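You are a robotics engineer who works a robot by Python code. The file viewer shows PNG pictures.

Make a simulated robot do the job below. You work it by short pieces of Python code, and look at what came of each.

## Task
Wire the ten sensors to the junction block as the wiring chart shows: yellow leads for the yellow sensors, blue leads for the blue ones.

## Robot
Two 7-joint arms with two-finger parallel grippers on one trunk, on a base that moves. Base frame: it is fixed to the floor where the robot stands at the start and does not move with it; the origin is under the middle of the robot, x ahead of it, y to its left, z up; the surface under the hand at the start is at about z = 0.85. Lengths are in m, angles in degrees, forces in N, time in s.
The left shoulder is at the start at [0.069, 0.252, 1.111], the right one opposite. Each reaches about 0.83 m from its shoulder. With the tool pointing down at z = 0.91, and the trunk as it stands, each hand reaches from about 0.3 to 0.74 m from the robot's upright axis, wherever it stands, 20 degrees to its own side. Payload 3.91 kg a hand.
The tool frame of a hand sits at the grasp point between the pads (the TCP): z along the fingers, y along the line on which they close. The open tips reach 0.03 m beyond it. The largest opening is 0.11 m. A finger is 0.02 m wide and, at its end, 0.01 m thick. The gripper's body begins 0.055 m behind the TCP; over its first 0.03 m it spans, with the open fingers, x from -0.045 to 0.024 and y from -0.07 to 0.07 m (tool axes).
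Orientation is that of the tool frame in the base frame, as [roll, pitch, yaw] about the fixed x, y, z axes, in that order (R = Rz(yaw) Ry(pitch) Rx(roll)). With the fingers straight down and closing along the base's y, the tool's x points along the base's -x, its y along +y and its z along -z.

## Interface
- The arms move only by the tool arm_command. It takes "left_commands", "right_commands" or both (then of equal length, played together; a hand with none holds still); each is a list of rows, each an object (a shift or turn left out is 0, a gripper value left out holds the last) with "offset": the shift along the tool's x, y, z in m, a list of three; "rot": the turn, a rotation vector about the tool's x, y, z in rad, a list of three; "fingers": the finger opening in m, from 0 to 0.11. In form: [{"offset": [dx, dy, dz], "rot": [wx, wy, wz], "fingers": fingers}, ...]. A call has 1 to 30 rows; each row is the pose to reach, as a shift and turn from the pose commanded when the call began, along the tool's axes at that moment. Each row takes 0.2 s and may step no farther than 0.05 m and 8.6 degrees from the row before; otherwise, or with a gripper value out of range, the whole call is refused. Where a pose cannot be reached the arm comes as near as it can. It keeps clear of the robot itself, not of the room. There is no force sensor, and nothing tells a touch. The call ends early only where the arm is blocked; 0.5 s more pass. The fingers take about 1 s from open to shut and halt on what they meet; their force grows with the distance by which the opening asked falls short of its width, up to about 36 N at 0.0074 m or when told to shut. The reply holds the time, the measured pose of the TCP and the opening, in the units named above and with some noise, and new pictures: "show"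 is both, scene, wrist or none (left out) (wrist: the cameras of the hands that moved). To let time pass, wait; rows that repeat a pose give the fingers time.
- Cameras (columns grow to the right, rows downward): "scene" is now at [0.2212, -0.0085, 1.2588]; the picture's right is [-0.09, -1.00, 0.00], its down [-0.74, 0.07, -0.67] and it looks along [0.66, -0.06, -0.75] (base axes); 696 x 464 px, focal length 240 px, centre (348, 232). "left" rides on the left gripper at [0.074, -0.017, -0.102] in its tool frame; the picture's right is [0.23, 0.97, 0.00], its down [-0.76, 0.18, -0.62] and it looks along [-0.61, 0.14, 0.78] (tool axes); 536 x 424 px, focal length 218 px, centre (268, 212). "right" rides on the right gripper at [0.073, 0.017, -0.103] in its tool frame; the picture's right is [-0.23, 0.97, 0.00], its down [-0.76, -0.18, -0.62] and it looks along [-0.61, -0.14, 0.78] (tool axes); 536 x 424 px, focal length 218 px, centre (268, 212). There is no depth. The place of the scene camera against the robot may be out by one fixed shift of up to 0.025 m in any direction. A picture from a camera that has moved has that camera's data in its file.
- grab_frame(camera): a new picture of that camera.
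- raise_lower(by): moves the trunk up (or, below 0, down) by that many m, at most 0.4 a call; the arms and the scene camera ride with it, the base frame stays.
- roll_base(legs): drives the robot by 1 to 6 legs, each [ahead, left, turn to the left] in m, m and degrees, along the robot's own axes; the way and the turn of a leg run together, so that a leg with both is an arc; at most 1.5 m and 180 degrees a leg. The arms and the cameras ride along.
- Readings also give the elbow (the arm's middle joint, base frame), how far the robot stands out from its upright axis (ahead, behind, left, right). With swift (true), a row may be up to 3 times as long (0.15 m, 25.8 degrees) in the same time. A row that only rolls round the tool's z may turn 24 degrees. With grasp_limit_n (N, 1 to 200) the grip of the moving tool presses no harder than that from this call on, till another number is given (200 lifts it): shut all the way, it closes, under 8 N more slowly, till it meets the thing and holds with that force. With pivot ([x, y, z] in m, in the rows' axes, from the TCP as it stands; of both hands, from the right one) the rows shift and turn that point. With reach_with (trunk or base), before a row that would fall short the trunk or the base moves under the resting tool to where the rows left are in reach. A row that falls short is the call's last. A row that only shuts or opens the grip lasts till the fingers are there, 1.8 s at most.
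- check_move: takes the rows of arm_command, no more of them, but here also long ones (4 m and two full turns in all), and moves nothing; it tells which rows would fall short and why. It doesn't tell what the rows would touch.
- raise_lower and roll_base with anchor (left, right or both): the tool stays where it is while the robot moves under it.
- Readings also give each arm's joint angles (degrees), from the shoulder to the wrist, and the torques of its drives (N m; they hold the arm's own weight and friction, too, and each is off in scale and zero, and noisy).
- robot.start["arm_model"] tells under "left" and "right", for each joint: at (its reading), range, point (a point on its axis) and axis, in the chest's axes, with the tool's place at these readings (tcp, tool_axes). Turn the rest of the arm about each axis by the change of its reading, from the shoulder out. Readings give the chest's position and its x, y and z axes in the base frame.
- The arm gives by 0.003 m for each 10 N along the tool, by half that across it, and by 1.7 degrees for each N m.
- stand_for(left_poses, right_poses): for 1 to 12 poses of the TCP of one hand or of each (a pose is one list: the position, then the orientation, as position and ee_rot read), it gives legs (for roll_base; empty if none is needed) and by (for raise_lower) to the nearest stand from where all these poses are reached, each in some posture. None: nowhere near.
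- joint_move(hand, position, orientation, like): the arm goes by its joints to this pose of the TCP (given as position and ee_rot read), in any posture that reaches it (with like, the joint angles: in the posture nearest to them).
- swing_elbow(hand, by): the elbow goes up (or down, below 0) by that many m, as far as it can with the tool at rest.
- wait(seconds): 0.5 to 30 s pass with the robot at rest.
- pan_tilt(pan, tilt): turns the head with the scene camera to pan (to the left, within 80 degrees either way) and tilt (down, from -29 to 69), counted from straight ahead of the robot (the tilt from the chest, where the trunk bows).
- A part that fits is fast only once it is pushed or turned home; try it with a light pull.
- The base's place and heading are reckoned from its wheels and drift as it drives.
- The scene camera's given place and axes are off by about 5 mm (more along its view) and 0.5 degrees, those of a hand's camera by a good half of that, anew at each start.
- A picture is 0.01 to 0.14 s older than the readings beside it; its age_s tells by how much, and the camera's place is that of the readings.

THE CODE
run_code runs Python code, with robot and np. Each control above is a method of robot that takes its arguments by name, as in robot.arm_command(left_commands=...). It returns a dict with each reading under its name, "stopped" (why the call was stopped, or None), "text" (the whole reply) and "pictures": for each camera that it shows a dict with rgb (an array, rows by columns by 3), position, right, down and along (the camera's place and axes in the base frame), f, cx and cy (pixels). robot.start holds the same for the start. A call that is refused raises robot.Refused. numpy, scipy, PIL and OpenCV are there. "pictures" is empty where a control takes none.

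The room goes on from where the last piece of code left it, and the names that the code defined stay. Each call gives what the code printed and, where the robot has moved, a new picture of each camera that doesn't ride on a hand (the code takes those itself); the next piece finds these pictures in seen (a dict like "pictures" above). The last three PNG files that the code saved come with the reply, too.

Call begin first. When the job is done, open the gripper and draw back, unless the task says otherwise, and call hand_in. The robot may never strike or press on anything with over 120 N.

Request:
begin()

```text
The code runs in /workdir/runs/start0.
t: 0.0
left_position: [0.4178, 0.1068, 1.1844]
left_ee_rot: [179.9, 0.1, -179.9]
left_grip_width: 0.11
left_joint angles: [140.0, 26.4, -69.0, 99.2, -64.1, 115.2, -97.7]
left_joint torques: [15.14, 0.51, 6.96, -2.65, -0.13, -0.11, 0.18]
left_elbow: [0.3563, 0.3732, 1.233]
right_position: [0.3928, -0.3082, 1.0993]
right_ee_rot: [180.0, 0.1, -179.9]
right_grip_width: 0.11
right_joint angles: [13.1, 128.7, 32.7, 119.9, 127.9, -81.5, 43.6]
right_joint torques: [9.53, 7.55, 5.02, -5.17, -0.02, -0.04, 0.1]
right_elbow: [0.1576, -0.501, 1.3172]
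trunk travel left (down, up): [-0.375, 0.139]
robot x, y, heading: [0.0008, 0.002, 0.0]
stands out: [0.466, 0.3, 0.447, 0.583]
chest position: [0.0507, 0.0002, 1.1209]
chest axes: [[0.8749, 0.0, -0.4843], [0.0, 1.0, 0.0], [0.4843, 0.0, 0.8749]]
head pan, tilt: [-5.0, 48.3]
at 0 s; pictures: scene
```

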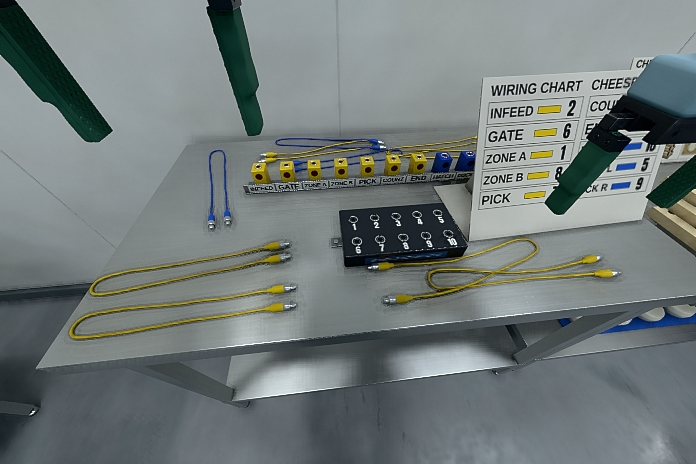

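```python
import json
from PIL import Image
print(robot.start.keys())
print(robot.start['text'])
print(robot.start['arm_model'])
def save(p,name,scale=1,crop=None):
    im=Image.fromarray(np.asarray(p['rgb']).astype(np.uint8))
    if crop: im=im.crop(crop)
    if scale!=1: im=im.resize((int(im.width*scale),int(im.height*scale)),Image.LANCZOS)
    im.save(name)
for c in ['scene','left','right']:
    r=robot.grab_frame(camera=c)
    p=r['pictures'][c]
    print(c,{k:v for k,v in p.items() if k!='rgb'})
    save(p,c+'.png',2)
```

```text
dict_keys(['stopped', 'text', 't', 'left_position', 'left_ee_rot', 'left_grip_width', 'left_joint angles', 'left_joint torques', 'left_elbow', 'right_position', 'right_ee_rot', 'right_grip_width', 'right_joint angles', 'right_joint torques', 'right_elbow', 'trunk travel left (down, up)', 'robot x, y, heading', 'stands out', 'chest position', 'chest axes', 'head pan, tilt', 'pictures', 'arm_model'])
t: 0.0
left_position: [0.4178, 0.1068, 1.1844]
left_ee_rot: [179.9, 0.1, -179.9]
left_grip_width: 0.11
left_joint angles: [140.0, 26.4, -69.0, 99.2, -64.1, 115.2, -97.7]
left_joint torques: [15.14, 0.51, 6.96, -2.65, -0.13, -0.11, 0.18]
left_elbow: [0.3563, 0.3732, 1.233]
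right_position: [0.3928, -0.3082, 1.0993]
right_ee_rot: [180.0, 0.1, -179.9]
right_grip_width: 0.11
right_joint angles: [13.1, 128.7, 32.7, 119.9, 127.9, -81.5, 43.6]
right_joint torques: [9.53, 7.55, 5.02, -5.17, -0.02, -0.04, 0.1]
right_elbow: [0.1576, -0.501, 1.3172]
trunk travel left (down, up): [-0.375, 0.139]
robot x, y, heading: [0.0008, 0.002, 0.0]
stands out: [0.466, 0.3, 0.447, 0.583]
chest position: [0.0507, 0.0002, 1.1209]
chest axes: [[0.8749, 0.0, -0.4843], [0.0, 1.0, 0.0], [0.4843, 0.0, 0.8749]]
head pan, tilt: [-5.0, 48.3]
{'left': {'at': [140.03, 26.43, -69.03, 99.24, -64.11, 115.16, -97.73], 'range': [[-66.0, 170.0], [-23.0, 147.0], [-147.0, 147.0], [2.0, 144.0], [-164.0, 164.0], [-115.0, 115.0], [-172.0, 172.0]], 'point': [[0.02, 0.182, 0.0], [0.02, 0.252, 0.0], [0.0774, 0.2964, 0.0685], [0.2112, 0.375, 0.2449], [0.2184, 0.296, 0.3102], [0.1976, 0.1087, 0.4003], [0.2243, 0.1087, 0.3522]], 'axis': [[0.0, -1.0, 0.0], [-0.7664, 0.0, 0.6423], [-0.5752, -0.445, -0.6863], [0.818, -0.3205, -0.4777], [0.0996, 0.8968, -0.4311], [0.8668, 0.1345, 0.4801], [-0.4845, 0.0003, 0.8748]], 'slides': [False, False, False, False, False, False, False], 'tcp': [0.2897, 0.1086, 0.2341], 'tool_axes': [[-0.8748, 0.0, -0.4845], [0.0001, 1.0, -0.0002], [0.4845, -0.0003, -0.8748]]}, 'right': {'at': [13.09, 128.65, 32.69, 119.89, 127.92, -81.48, 43.6], 'range': [[-66.0, 170.0], [-23.0, 147.0], [-147.0, 147.0], [2.0, 144.0], [-164.0, 164.0], [-115.0, 115.0], [-172.0, 172.0]], 'point': [[0.02, -0.182, 0.0], [0.02, -0.252, 0.0], [0.0059, -0.33, 0.0607], [-0.0054, -0.5018, 0.2205], [0.0704, -0.45, 0.2668], [0.2163, -0.3076, 0.3124], [0.243, -0.3076, 0.2643]], 'axis': [[0.0, -1.0, 0.0], [-0.974, 0.0, -0.2265], [-0.1415, -0.7809, 0.6084], [-0.6749, 0.5257, 0.5178], [0.6984, 0.6817, 0.2183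], [0.6028, -0.7245, 0.3342], [0.4851, 0.0002, -0.8744]], 'slides': [False, False, False, False, False, False, False], 'tcp': [0.3085, -0.3076, 0.1462], 'tool_axes': [[-0.8744, 0.0006, -0.4851], [0.0004, 1.0, 0.0005], [0.4851, 0.0002, -0.8744]]}}
scene {'position': array([ 0.2212, -0.0085,  1.2588]), 'right': array([-0.0871, -0.9962,  0.    ]), 'down': array([-0.7435,  0.065 , -0.6656]), 'along': array([ 0.663 , -0.058 , -0.7463]), 'f': 239.7, 'cx': 348.0, 'cy': 232.0, 'age_s': 0.041}
left {'position': array([0.345 , 0.091 , 1.2873]), 'right': array([-2.292e-01,  9.733e-01,  3.000e-04]), 'down': array([0.7616, 0.1792, 0.6228]), 'along': array([ 0.6062,  0.143 , -0.7823]), 'f': 217.6, 'cx': 268.0, 'cy': 212.0, 'age_s': 0.043}
right {'position': array([ 0.3193, -0.2898,  1.2012]), 'right': array([ 0.2282,  0.9736, -0.0017]), 'down': array([ 0.7621, -0.1775,  0.6227]), 'along': array([ 0.606 , -0.1434, -0.7825]), 'f': 217.6, 'cx': 268.0, 'cy': 212.0, 'age_s': 0.02}
at 0 s; pictures: scene.png, left.png, right.png
```

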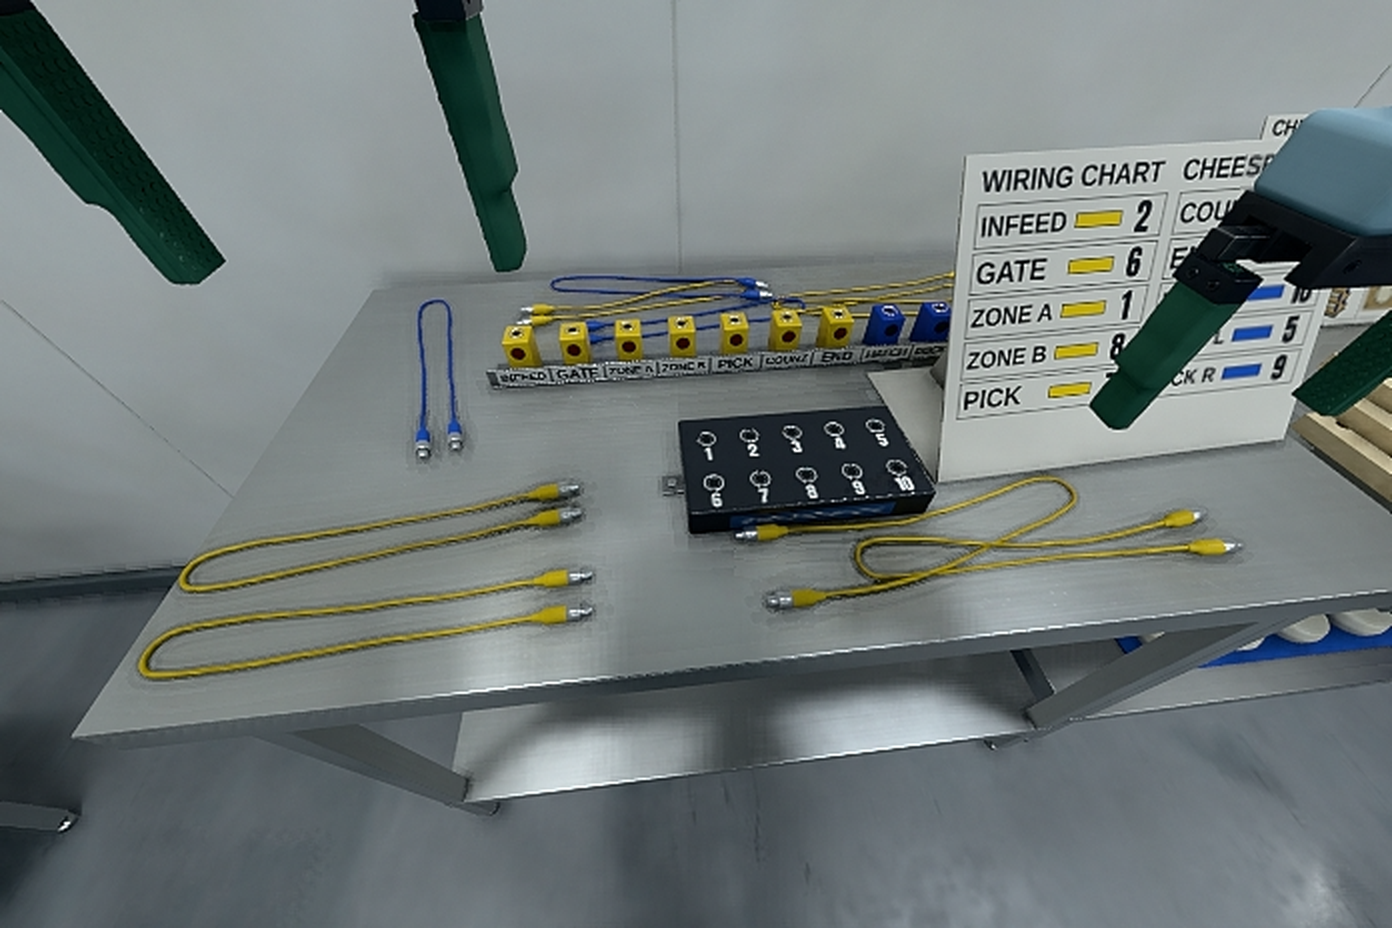

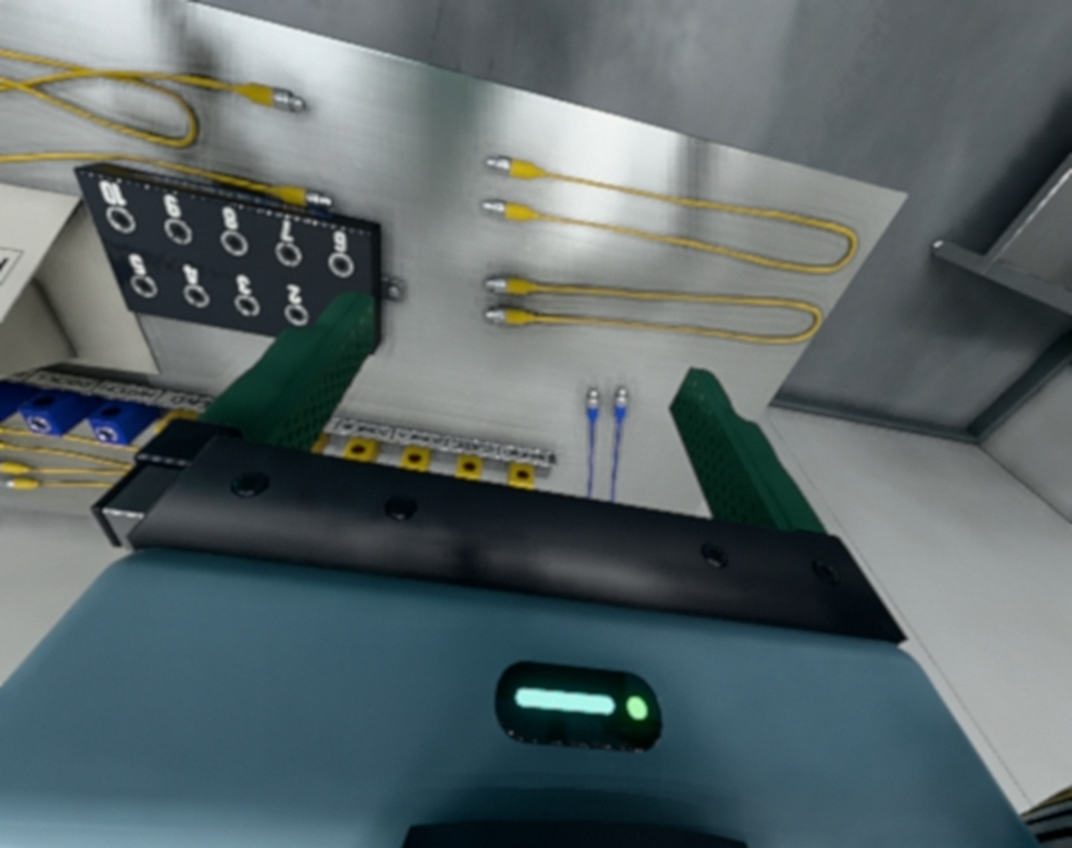

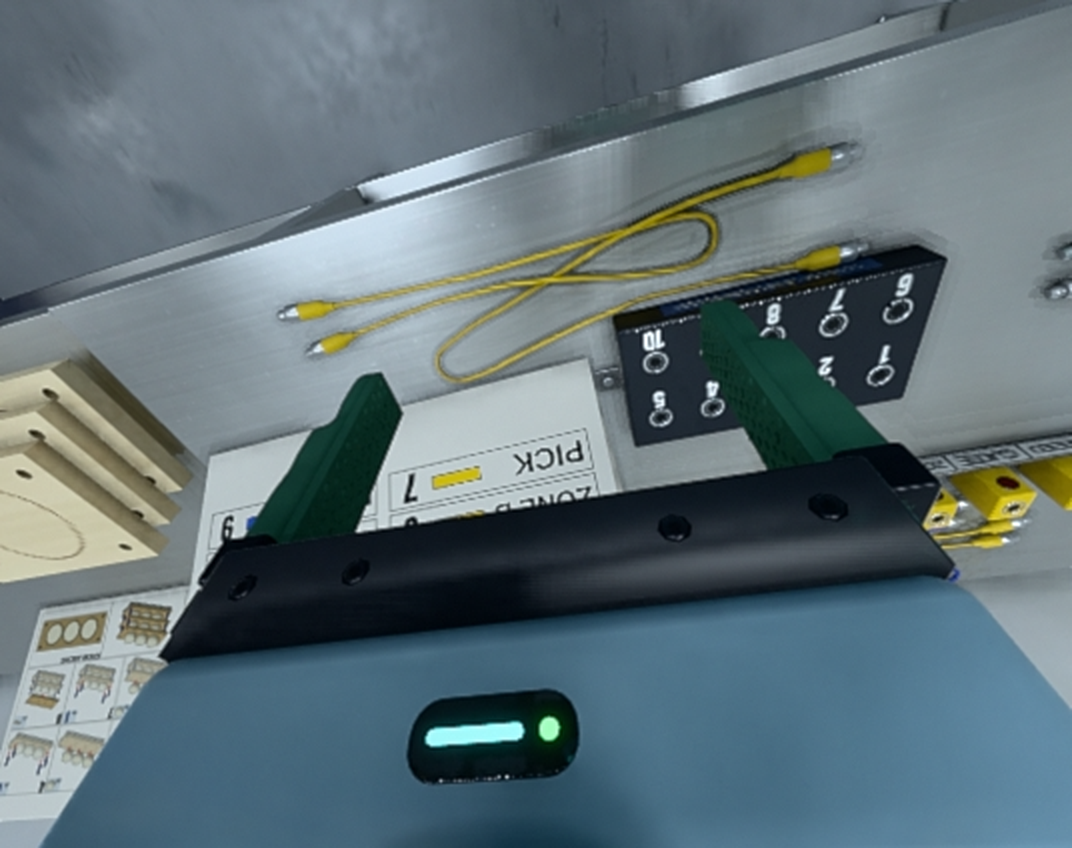

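```python
from scipy.spatial.transform import Rotation as Rot
import time, cv2
np.set_printoptions(precision=4,suppress=True,linewidth=160)
def R_of(rpy): return Rot.from_euler('xyz',rpy,degrees=True).as_matrix()
def rpy_of(R): return Rot.from_matrix(R).as_euler('xyz',degrees=True)
last={}
def upd(r):
    for k,v in r.items():
        if k not in('pictures','text'): last[k]=v
    return r
upd(robot.start)
def pose(h): return np.array(last[h+'_position'],float), R_of(last[h+'_ee_rot'])
r=robot.wait(seconds=0.5); print(r['text'])
r=robot.wait(seconds=0.5); print(r['text'])
r=robot.arm_command(right_commands=[{'offset':[0.02*i,-0.02*i,-0.04*i]} for i in range(1,5)]); upd(r); print(r['text'])
```

```text
t: 0.5
left_position: [0.4178, 0.1068, 1.1844]
left_ee_rot: [179.9, 0.1, -179.9]
left_grip_width: 0.11
left_joint angles: [140.0, 26.4, -69.0, 99.2, -64.1, 115.2, -97.7]
left_joint torques: [14.85, 0.43, 7.3, -2.95, -0.17, -0.14, 0.11]
left_elbow: [0.3563, 0.3732, 1.233]
right_position: [0.3928, -0.3082, 1.0993]
right_ee_rot: [180.0, 0.1, -179.9]
right_grip_width: 0.11
right_joint angles: [13.1, 128.6, 32.7, 119.9, 127.9, -81.5, 43.6]
right_joint torques: [9.51, 7.54, 4.99, -5.08, -0.03, 0.02, 0.14]
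right_elbow: [0.1576, -0.501, 1.3172]
trunk travel left (down, up): [-0.375, 0.139]
robot x, y, heading: [0.0008, 0.002, 0.0]
stands out: [0.466, 0.3, 0.447, 0.583]
chest position: [0.0507, 0.0002, 1.1209]
chest axes: [[0.8749, 0.0, -0.4843], [0.0, 1.0, 0.0], [0.4843, 0.0, 0.8749]]
head pan, tilt: [-5.0, 48.3]
t: 1.0
left_position: [0.4178, 0.1068, 1.1844]
left_ee_rot: [179.9, 0.1, -179.9]
left_grip_width: 0.11
left_joint angles: [140.0, 26.4, -69.0, 99.2, -64.1, 115.2, -97.7]
left_joint torques: [15.15, 0.68, 7.29, -2.77, -0.19, -0.1, 0.17]
left_elbow: [0.3563, 0.3732, 1.233]
right_position: [0.3928, -0.3082, 1.0993]
right_ee_rot: [180.0, 0.1, -179.9]
right_grip_width: 0.11
right_joint angles: [13.1, 128.6, 32.7, 119.9, 127.9, -81.5, 43.6]
right_joint torques: [9.16, 7.54, 5.01, -5.11, -0.03, 0.0, 0.17]
right_elbow: [0.1576, -0.501, 1.3172]
trunk travel left (down, up): [-0.375, 0.139]
robot x, y, heading: [0.0008, 0.002, 0.0]
stands out: [0.466, 0.3, 0.447, 0.583]
chest position: [0.0507, 0.0002, 1.1209]
chest axes: [[0.8749, 0.0, -0.4843], [0.0, 1.0, 0.0], [0.4843, 0.0, 0.8749]]
head pan, tilt: [-5.0, 48.3]
t: 2.3
left_position: [0.4175, 0.1071, 1.1844]
left_ee_rot: [179.9, 0.1, -179.9]
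left_grip_width: 0.11
left_joint angles: [140.0, 26.4, -69.0, 99.3, -64.1, 115.1, -97.7]
left_joint torques: [14.75, 0.65, 6.66, -3.27, -0.2, -0.12, 0.13]
left_elbow: [0.3563, 0.3732, 1.233]
right_position: [0.3108, -0.3876, 1.2591]
right_ee_rot: [179.7, 0.3, -180.0]
right_grip_width: 0.11
right_joint angles: [38.0, 125.3, 29.0, 105.1, 137.7, -111.0, 31.2]
right_joint torques: [5.11, 10.06, 3.93, -5.35, -0.13, -0.13, 0.13]
right_elbow: [0.0624, -0.5153, 1.3159]
right joints allow a turn about the tool's z of: [160.0, -200.0]
trunk travel left (down, up): [-0.375, 0.139]
robot x, y, heading: [0.0007, 0.002, 0.0]
stands out: [0.466, 0.3, 0.447, 0.595]
chest position: [0.0504, 0.0005, 1.1211]
chest axes: [[0.8751, -0.0001, -0.484], [-0.0001, 1.0, -0.0002], [0.484, 0.0002, 0.8751]]
head pan, tilt: [-5.0, 48.3]
at 2 s; pictures: scene
```

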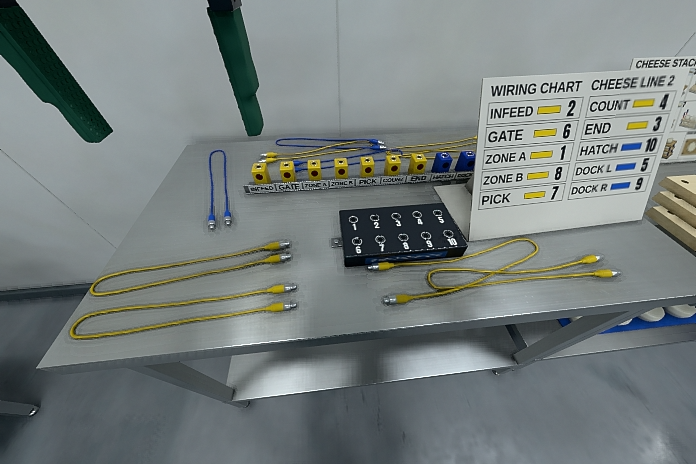

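```python
p=seen['scene']; S0=p
save(p,'a.png',5,(470,60,696,250))
save(p,'b.png',5,(230,120,500,280))
save(p,'c.png',4,(340,200,640,320))
```

```text
at 2 s; pictures: a.png, b.png, c.png
```

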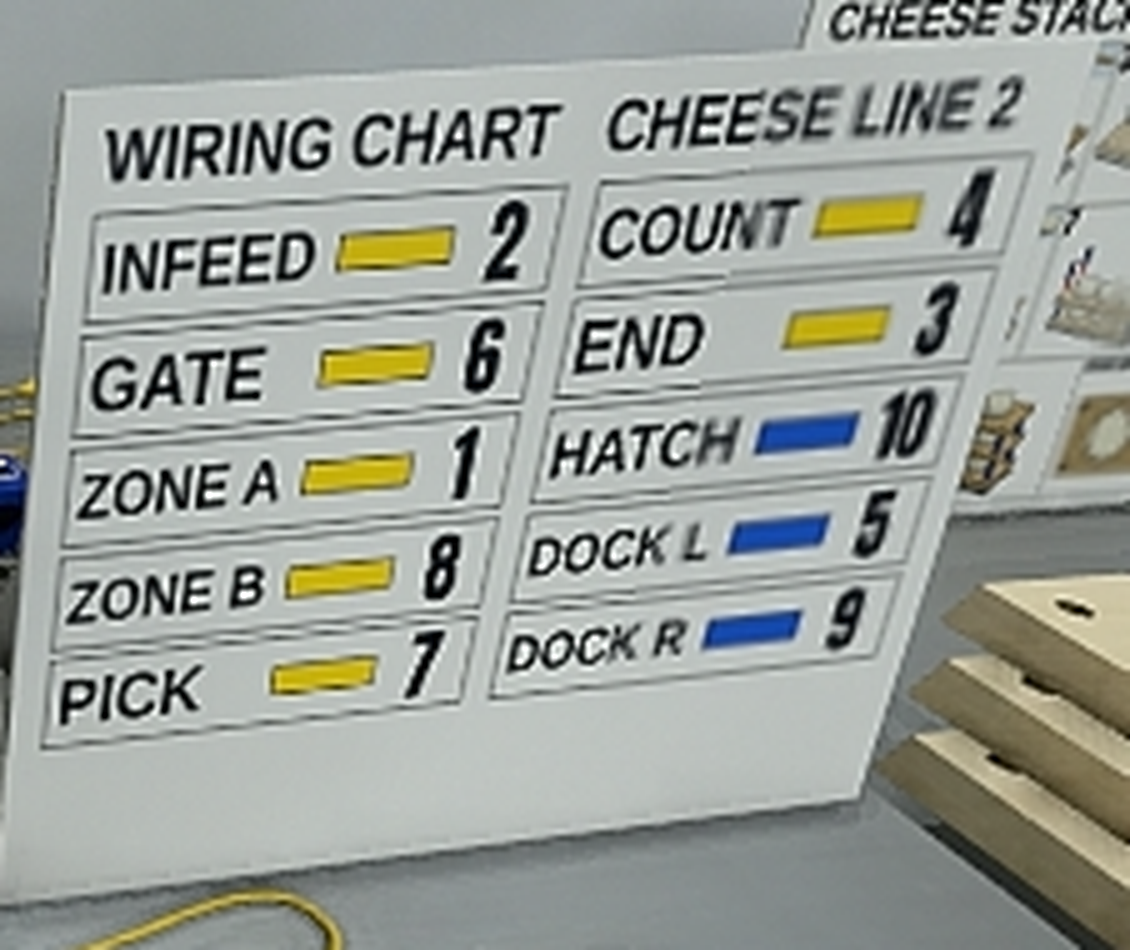

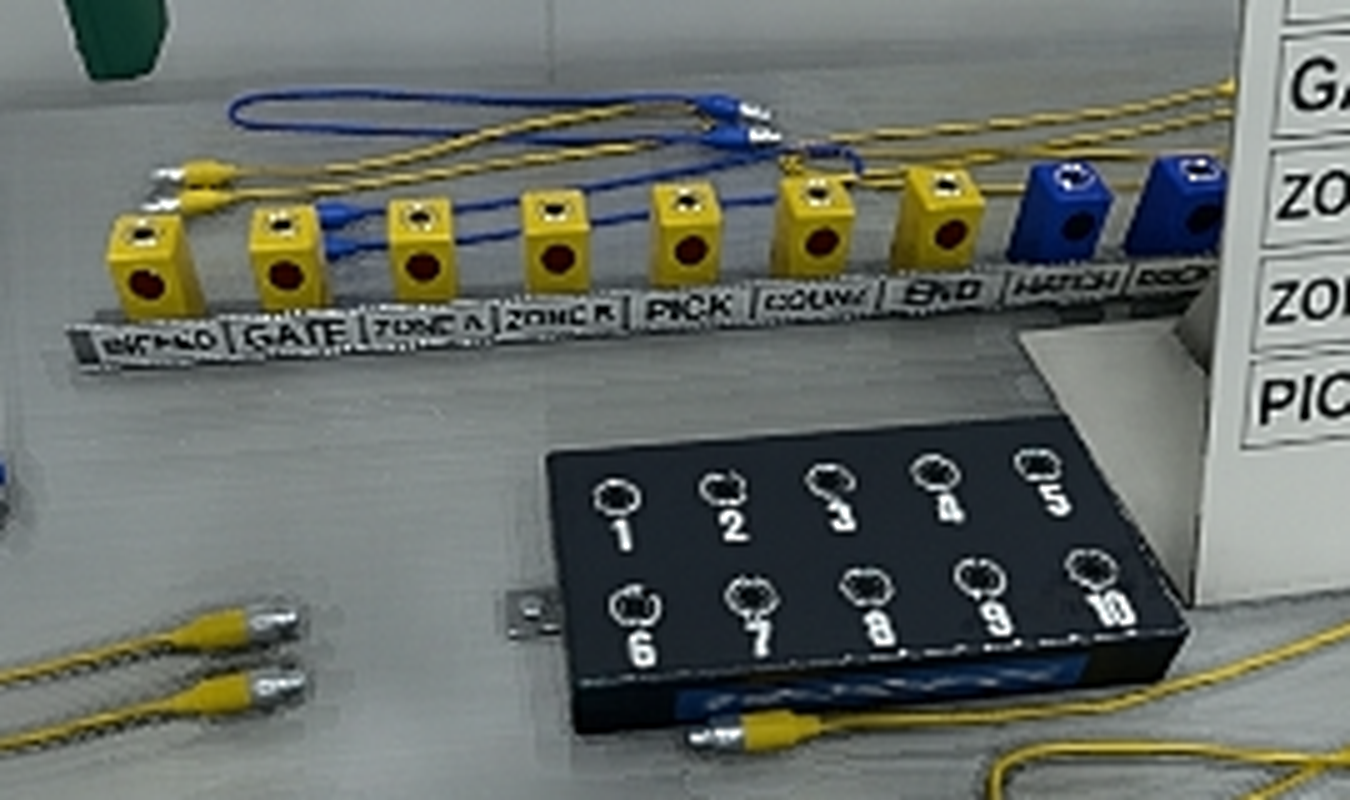

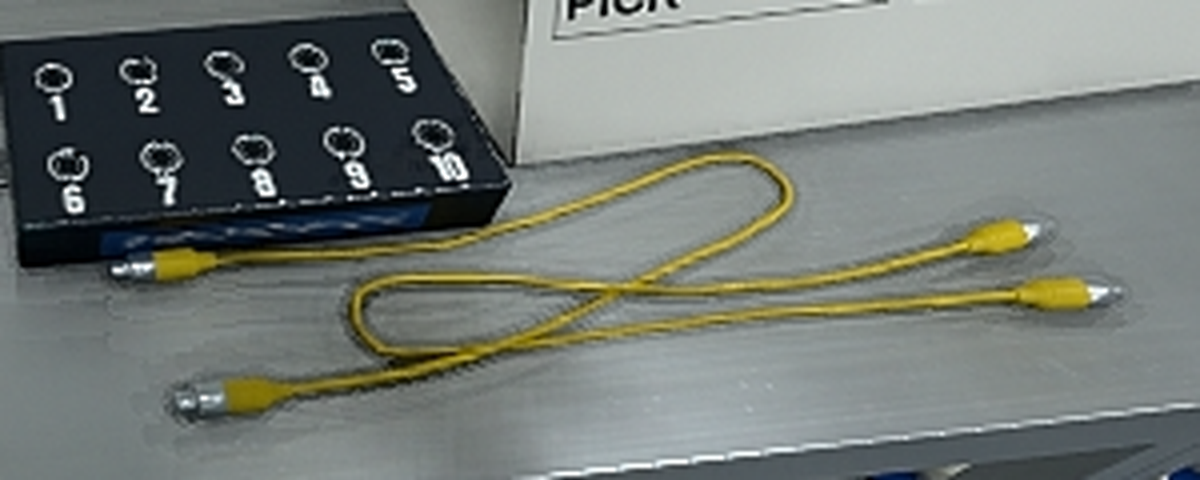

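```python
def ray(p,u,v):
    d=p['along']+p['right']*(u-p['cx'])/p['f']+p['down']*(v-p['cy'])/p['f']
    return np.array(p['position']),d/np.linalg.norm(d)
def hit(p,u,v,z):
    o,d=ray(p,u,v); return o+d*(z-o[2])/d[2]
def proj(p,X):
    X=np.atleast_2d(X)-p['position']
    zz=X@p['along']
    return np.stack([p['cx']+p['f']*(X@p['right'])/zz,p['cy']+p['f']*(X@p['down'])/zz],-1).squeeze()
def tri(obs):
    A=np.zeros((3,3));b=np.zeros(3)
    for p,u,v in obs:
        o,d=ray(p,u,v);M=np.eye(3)-np.outer(d,d);A+=M;b+=M@o
    X=np.linalg.solve(A,b)
    return X,[np.round(proj(p,X)-[u,v],1) for p,u,v in obs]
for n,(u,v,z) in dict(tabFL=(37,369,.85),tabBL=(187,145,.85),tabFR=(696,296,.85),s1=(353.5,219.5,.88),s5=(437.5,213,.88),s6=(357,241.5,.88),s10=(448,234,.88),sen1=(258.5,167,.9),sen9=(469,154,.9),chartBL=(469,241,.85),chartBR=(642,220,.85),foot=(434,187,.85),y1=(275,245.5,.857),y2=(275,259,.857),y3=(277,289,.857),y4=(277,307,.857),b1=(211,219,.857),b2=(227,215,.857),y1loop=(91,290,.853),y3loop=(71,333,.853),far=(330,140,.853),r1=(384,266,.857),r2=(403,299,.857),r3=(590,259,.857),r4=(604,273,.857)).items():
    print(n,hit(S0,u,v,z))
r=robot.raise_lower(by=0.13);upd(r);print(r['text'])
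```

```text
tabFL [0.3484 0.4534 0.85  ]
tabBL [1.0245 0.468  0.85  ]
tabFR [ 0.3708 -0.6669  0.85  ]
s1 [ 0.5939 -0.0531  0.88  ]
s5 [ 0.598  -0.2462  0.88  ]
s6 [ 0.5303 -0.0538  0.88  ]
s10 [ 0.5339 -0.2468  0.88  ]
sen1 [0.7904 0.1799 0.9   ]
sen9 [ 0.805 -0.403  0.9  ]
chartBL [ 0.5346 -0.3045  0.85  ]
chartBR [ 0.5617 -0.7449  0.85  ]
foot [ 0.7291 -0.2899  0.85  ]
y1 [0.5533 0.1195 0.857 ]
y2 [0.5176 0.1155 0.857 ]
y3 [0.4486 0.104  0.857 ]
y4 [0.4131 0.1002 0.857 ]
b1 [0.6474 0.2793 0.857 ]
b2 [0.6579 0.245  0.857 ]
y1loop [0.4789 0.4508 0.853 ]
y3loop [0.3991 0.4349 0.853 ]
far [ 1.0113 -0.015   0.853 ]
r1 [ 0.4815 -0.1032  0.857 ]
r2 [ 0.4087 -0.124   0.857 ]
r3 [ 0.4617 -0.5257  0.857 ]
r4 [ 0.4281 -0.5277  0.857 ]
t: 4.4
left_position: [0.4202, 0.1093, 1.313]
left_ee_rot: [179.9, -0.2, 180.0]
left_grip_width: 0.11
left_joint angles: [118.7, 23.8, -72.0, 88.7, -71.1, 115.2, -108.0]
left_joint torques: [17.04, 0.69, 7.56, -1.6, -0.08, -0.05, 0.15]
left_elbow: [0.3073, 0.3629, 1.3647]
right_position: [0.3138, -0.3878, 1.3868]
right_ee_rot: [180.0, 0.0, 180.0]
right_grip_width: 0.11
right_joint angles: [10.3, 132.3, 25.7, 98.5, 137.2, -103.2, 24.1]
right_joint torques: [7.48, 8.8, 4.71, -5.58, 0.06, -0.16, 0.15]
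right_elbow: [0.0357, -0.4892, 1.4848]
trunk travel left (down, up): [-0.505, 0.009]
robot x, y, heading: [0.0009, 0.002, 0.0]
stands out: [0.468, 0.28, 0.435, 0.569]
chest position: [-0.0066, 0.0003, 1.2537]
chest axes: [[0.9859, 0.0001, -0.1674], [-0.0001, 1.0, 0.0001], [0.1674, -0.0001, 0.9859]]
head pan, tilt: [-5.0, 48.3]
at 4 s; pictures: scene
```

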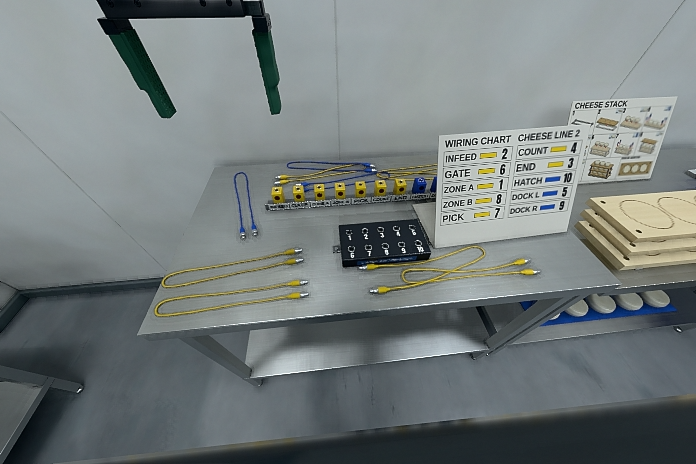

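```python
S1=seen['scene'];print({k:v for k,v in S1.items() if k!='rgb'})
save(S1,'a.png',4,(380,90,696,300))
save(S1,'b.png',5,(230,140,470,300))
save(S0,'c.png',4,(380,50,696,260))
```

```text
{'position': array([ 0.1227, -0.0086,  1.4109]), 'right': array([-0.087 , -0.9962,  0.    ]), 'down': array([-0.7444,  0.065 , -0.6645]), 'along': array([ 0.662 , -0.0578, -0.7473]), 'f': 239.7, 'cx': 348.0, 'cy': 232.0, 'age_s': 0.024}
at 4 s; pictures: a.png, b.png, c.png
```

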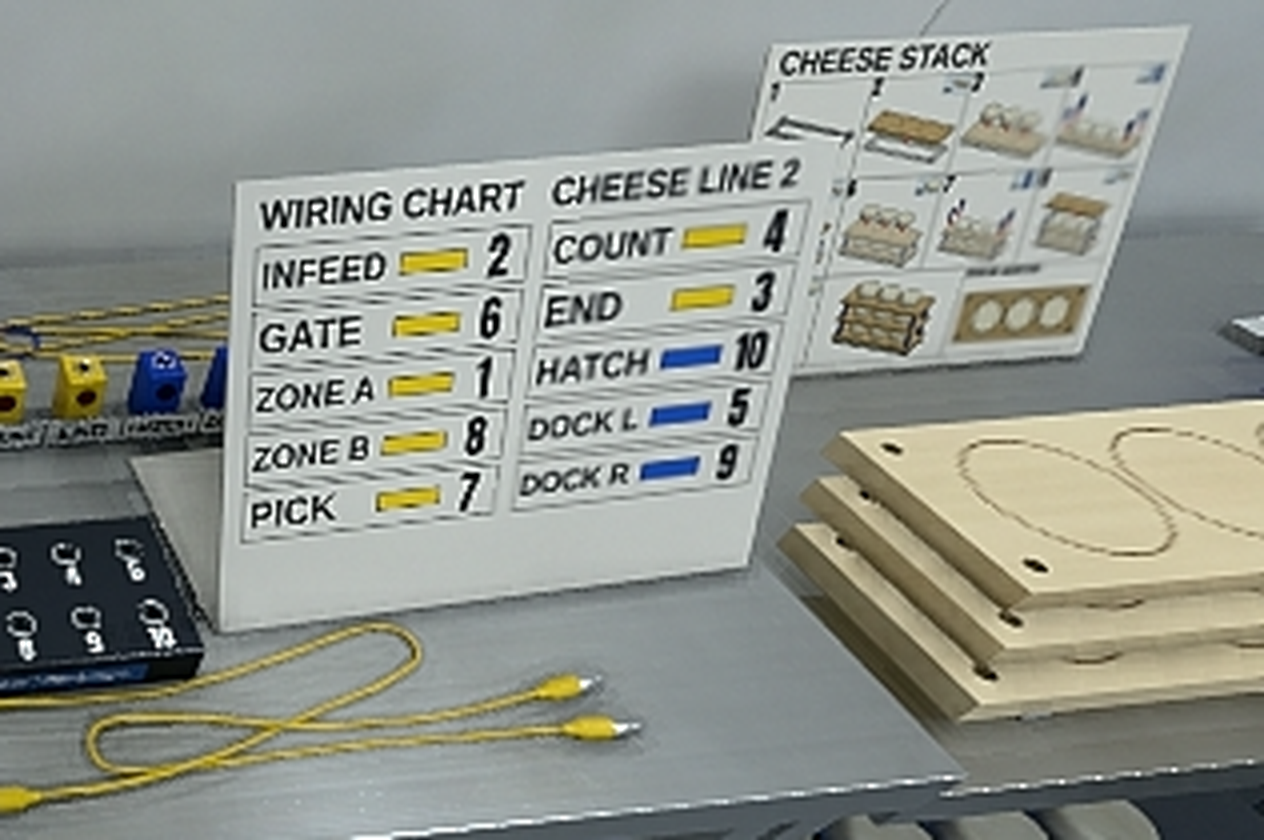

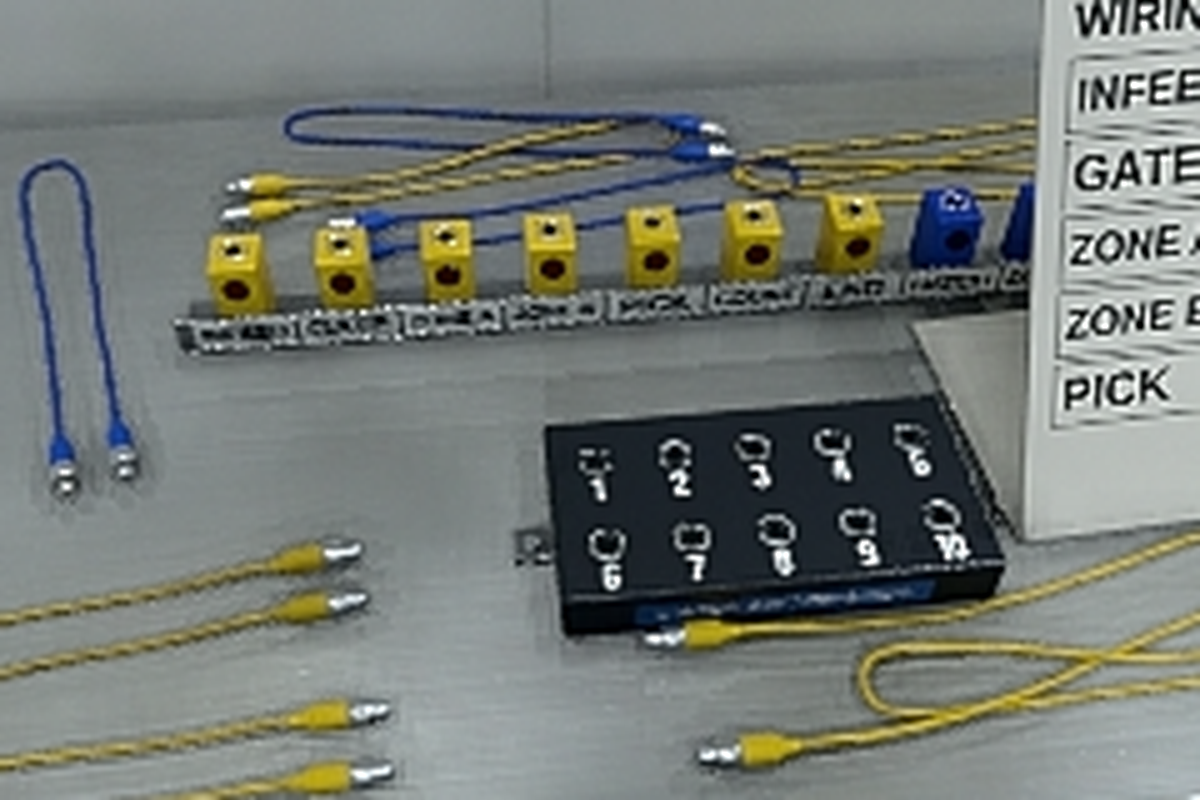

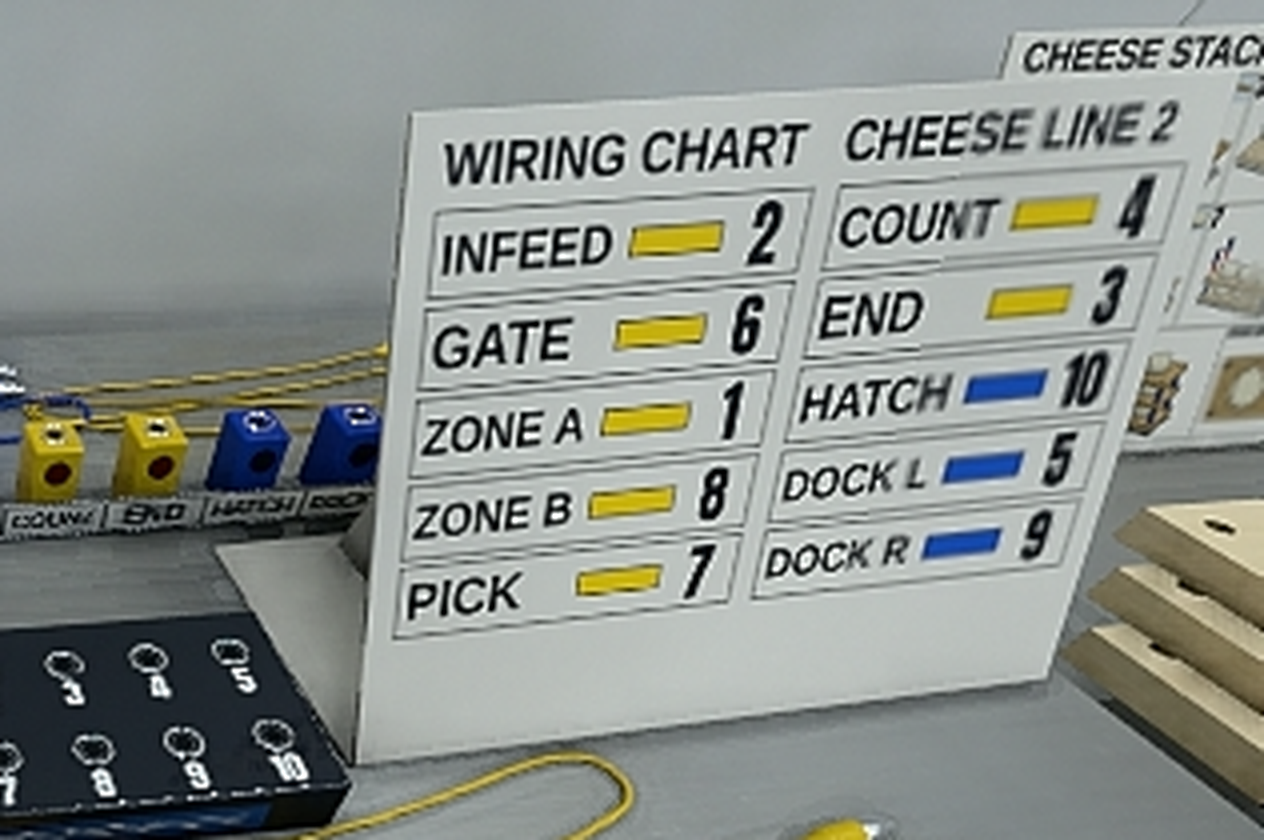

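```python
def A0(x,y): return (S0,380+x/4,50+y/4)
def A1(x,y): return (S1,380+x/4,90+y/4)
print('TL',tri([A0(412,113),A1(236,183)]))
print('TR',tri([A0(1236,72),A1(843,138)]))
print('BL',tri([A0(355,762),A1(220,630)]))
print('BR',tri([A0(1049,678),A1(750,567)]))
print('foot',tri([A0(217,547),A1(132,460)]))
def B0(x,y): return (S0,230+x/5,120+y/5)
def B1(x,y): return (S1,230+x/5,140+y/5)
print('s1',tri([B0(617,496),B1(594,462)]))
print('s6',tri([B0(636,607),B1(606,543)]))
print('s10',tri([B0(1091,568),B1(940,515)]))
print('sen1',tri([B0(143,234),B1(232,250)]))
print('sen7',tri([B0(946,184),B1(854,210)]))
print('blockFL bottom',tri([B0(576,733),B1(565,633)]))
```

```text
TL (array([ 0.671 , -0.2812,  1.1272]), [array([0.2, 0.1]), array([-0.1, -0.1])])
TR (array([ 0.7007, -0.7053,  1.1255]), [array([0.3, 0.3]), array([-0.2, -0.2])])
BL (array([ 0.531 , -0.2997,  0.8567]), [array([-0., -0.]), array([-0.,  0.])])
BR (array([ 0.5481, -0.7155,  0.8671]), [array([0.1, 0.2]), array([-0.1, -0.2])])
foot (array([ 0.7079, -0.2794,  0.867 ]), [array([0.2, 0.2]), array([-0.2, -0.2])])
s1 (array([ 0.5612, -0.049 ,  0.914 ]), [array([0., 0.]), array([-0., -0.])])
s6 (array([ 0.519 , -0.0522,  0.8945]), [array([-0.1, -0.1]), array([0.1, 0.1])])
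s10 (array([ 0.5213, -0.2373,  0.8964]), [array([0., 0.]), array([-0., -0.])])
sen1 (array([0.7588, 0.169 , 0.9205]), [array([ 0., -0.]), array([-0.,  0.])])
sen7 (array([ 0.7551, -0.2385,  0.929 ]), [array([0.2, 0.1]), array([-0.1, -0.1])])
blockFL bottom (array([ 0.5417, -0.0295,  0.7749]), [array([-0. , -0.2]), array([0. , 0.2])])
at 4 s; pictures: none, as the robot has not moved
```

```python
def rows_to(h,p1,R1,step=0.04,ang=7.5,fingers=None,p0=None,R0=None,nmin=1):
    if p0 is None: p0,R0=pose(h)
    d=R0.T@(np.array(p1)-p0); w=Rot.from_matrix(R0.T@R1).as_rotvec()
    n=max(nmin,int(np.ceil(np.linalg.norm(d)/step)),int(np.ceil(np.degrees(np.linalg.norm(w))/ang)))
    rows=[{'offset':[float(x) for x in d*i/n],'rot':[float(x) for x in w*i/n]} for i in range(1,n+1)]
    if fingers is not None:
        for r in rows: r['fingers']=float(fingers)
    return rows
def Rdown(yaw=0,tilt=0):
    # yaw 0: camera on robot side, fingers close along y. tilt>0: fingers lean away from camera side... 
    return Rot.from_euler('z',yaw,degrees=True).as_matrix()@Rot.from_euler('y',-tilt,degrees=True).as_matrix()@np.diag([-1.,1,-1])
def plist(p,R): return [float(x) for x in p]+[float(x) for x in rpy_of(R)]
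r=robot.raise_lower(by=-0.13);upd(r);print(r['text'])
for nm,P,R in [('s1',[.76,.17,.97],Rdown()),('far',[.93,.1,.88],Rdown()),('far',[.93,.1,.88],Rdown(0,40)),('s10',[.77,-.45,.97],Rdown())]:
    r=robot.stand_for(left_poses=[plist(P,R)]) if P[1]>0 else robot.stand_for(right_poses=[plist(P,R)])
    print(nm,r['text'])
```

```text
t: 6.6
left_position: [0.4174, 0.109, 1.1858]
left_ee_rot: [180.0, -0.1, 180.0]
left_grip_width: 0.11
left_joint angles: [140.0, 26.4, -69.0, 99.2, -64.0, 115.2, -97.7]
left_joint torques: [14.82, 0.75, 6.7, -2.24, -0.19, -0.22, 0.14]
left_elbow: [0.3565, 0.3752, 1.2354]
right_position: [0.311, -0.3873, 1.2589]
right_ee_rot: [-180.0, 0.1, 180.0]
right_grip_width: 0.11
right_joint angles: [38.8, 126.4, 27.5, 105.0, 138.2, -110.2, 30.3]
right_joint torques: [4.77, 9.56, 4.13, -4.97, -0.14, 0.05, 0.14]
right_elbow: [0.0584, -0.5131, 1.3218]
trunk travel left (down, up): [-0.375, 0.139]
robot x, y, heading: [0.0008, 0.002, 0.0]
stands out: [0.466, 0.299, 0.447, 0.592]
chest position: [0.0513, 0.0011, 1.1192]
chest axes: [[0.8754, 0.0, -0.4835], [0.0, 1.0, 0.0], [0.4835, 0.0, 0.8754]]
head pan, tilt: [-5.0, 48.3]
s1 legs: [[0.225, 0.0, 0.0]]
by: 0.0
far legs: [[0.15, 0.0, 0.0], [0.0, 0.0, -60.0]]
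by: 0.0
far legs: [[0.225, -0.075, 0.0]]
by: -0.1
s10 legs: [[0.225, -0.075, 0.0]]
by: 0.0
at 7 s; pictures: scene
```

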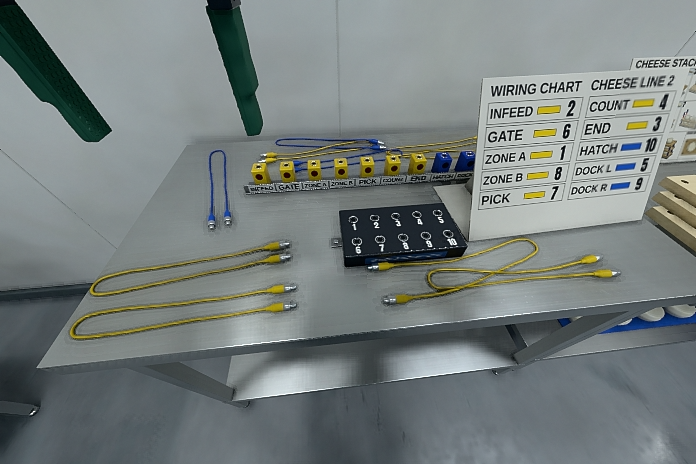

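```python
def mv(h,p1,R1=None,fingers=None,step=0.04,ang=7.5,show=None,quiet=False,**kw):
    p0,R0=pose(h)
    if R1 is None: R1=R0
    rows=rows_to(h,p1,R1,step,ang,fingers)
    if len(rows)>30:
        w=Rot.from_matrix(R0.T@R1).as_rotvec()
        mv(h,(p0+np.array(p1))/2,R0@Rot.from_rotvec(w/2).as_matrix(),fingers,step,ang,None,quiet,**kw)
        return mv(h,p1,R1,fingers,step,ang,show,quiet,**kw)
    a={h+'_commands':rows}; a.update(kw)
    if show: a['show']=show
    r=robot.arm_command(**a); upd(r)
    p,R=pose(h)
    ep=p-np.array(p1); er=np.degrees(np.linalg.norm(Rot.from_matrix(R.T@R1).as_rotvec()))
    if not quiet or r['stopped']: print(h,'at',p,'err mm',np.round(ep*1000,1),'deg %.1f'%er,'w',last[h+'_grip_width'],'stopped:',r['stopped'])
    return r
def cam(c):
    r=robot.grab_frame(camera=c); return r['pictures'][c]
r=robot.pan_tilt(pan=0,tilt=69);upd(r);save(r['pictures']['scene'],'a.png',2)
r=robot.pan_tilt(pan=0,tilt=45);upd(r)
mv('left',[0.50,0.10,0.95],Rdown())
L1=cam('left');save(L1,'b.png',2.5)
print(last['left_joint angles'])
```

```text
left at [0.4999 0.0994 0.9496] err mm [-0.1 -0.6 -0.4] deg 0.2 w 0.11 stopped: None
[127.1, 28.0, -95.3, 100.1, -83.4, 87.2, -108.4]
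at 11 s; pictures: scene, a.png, b.png
```

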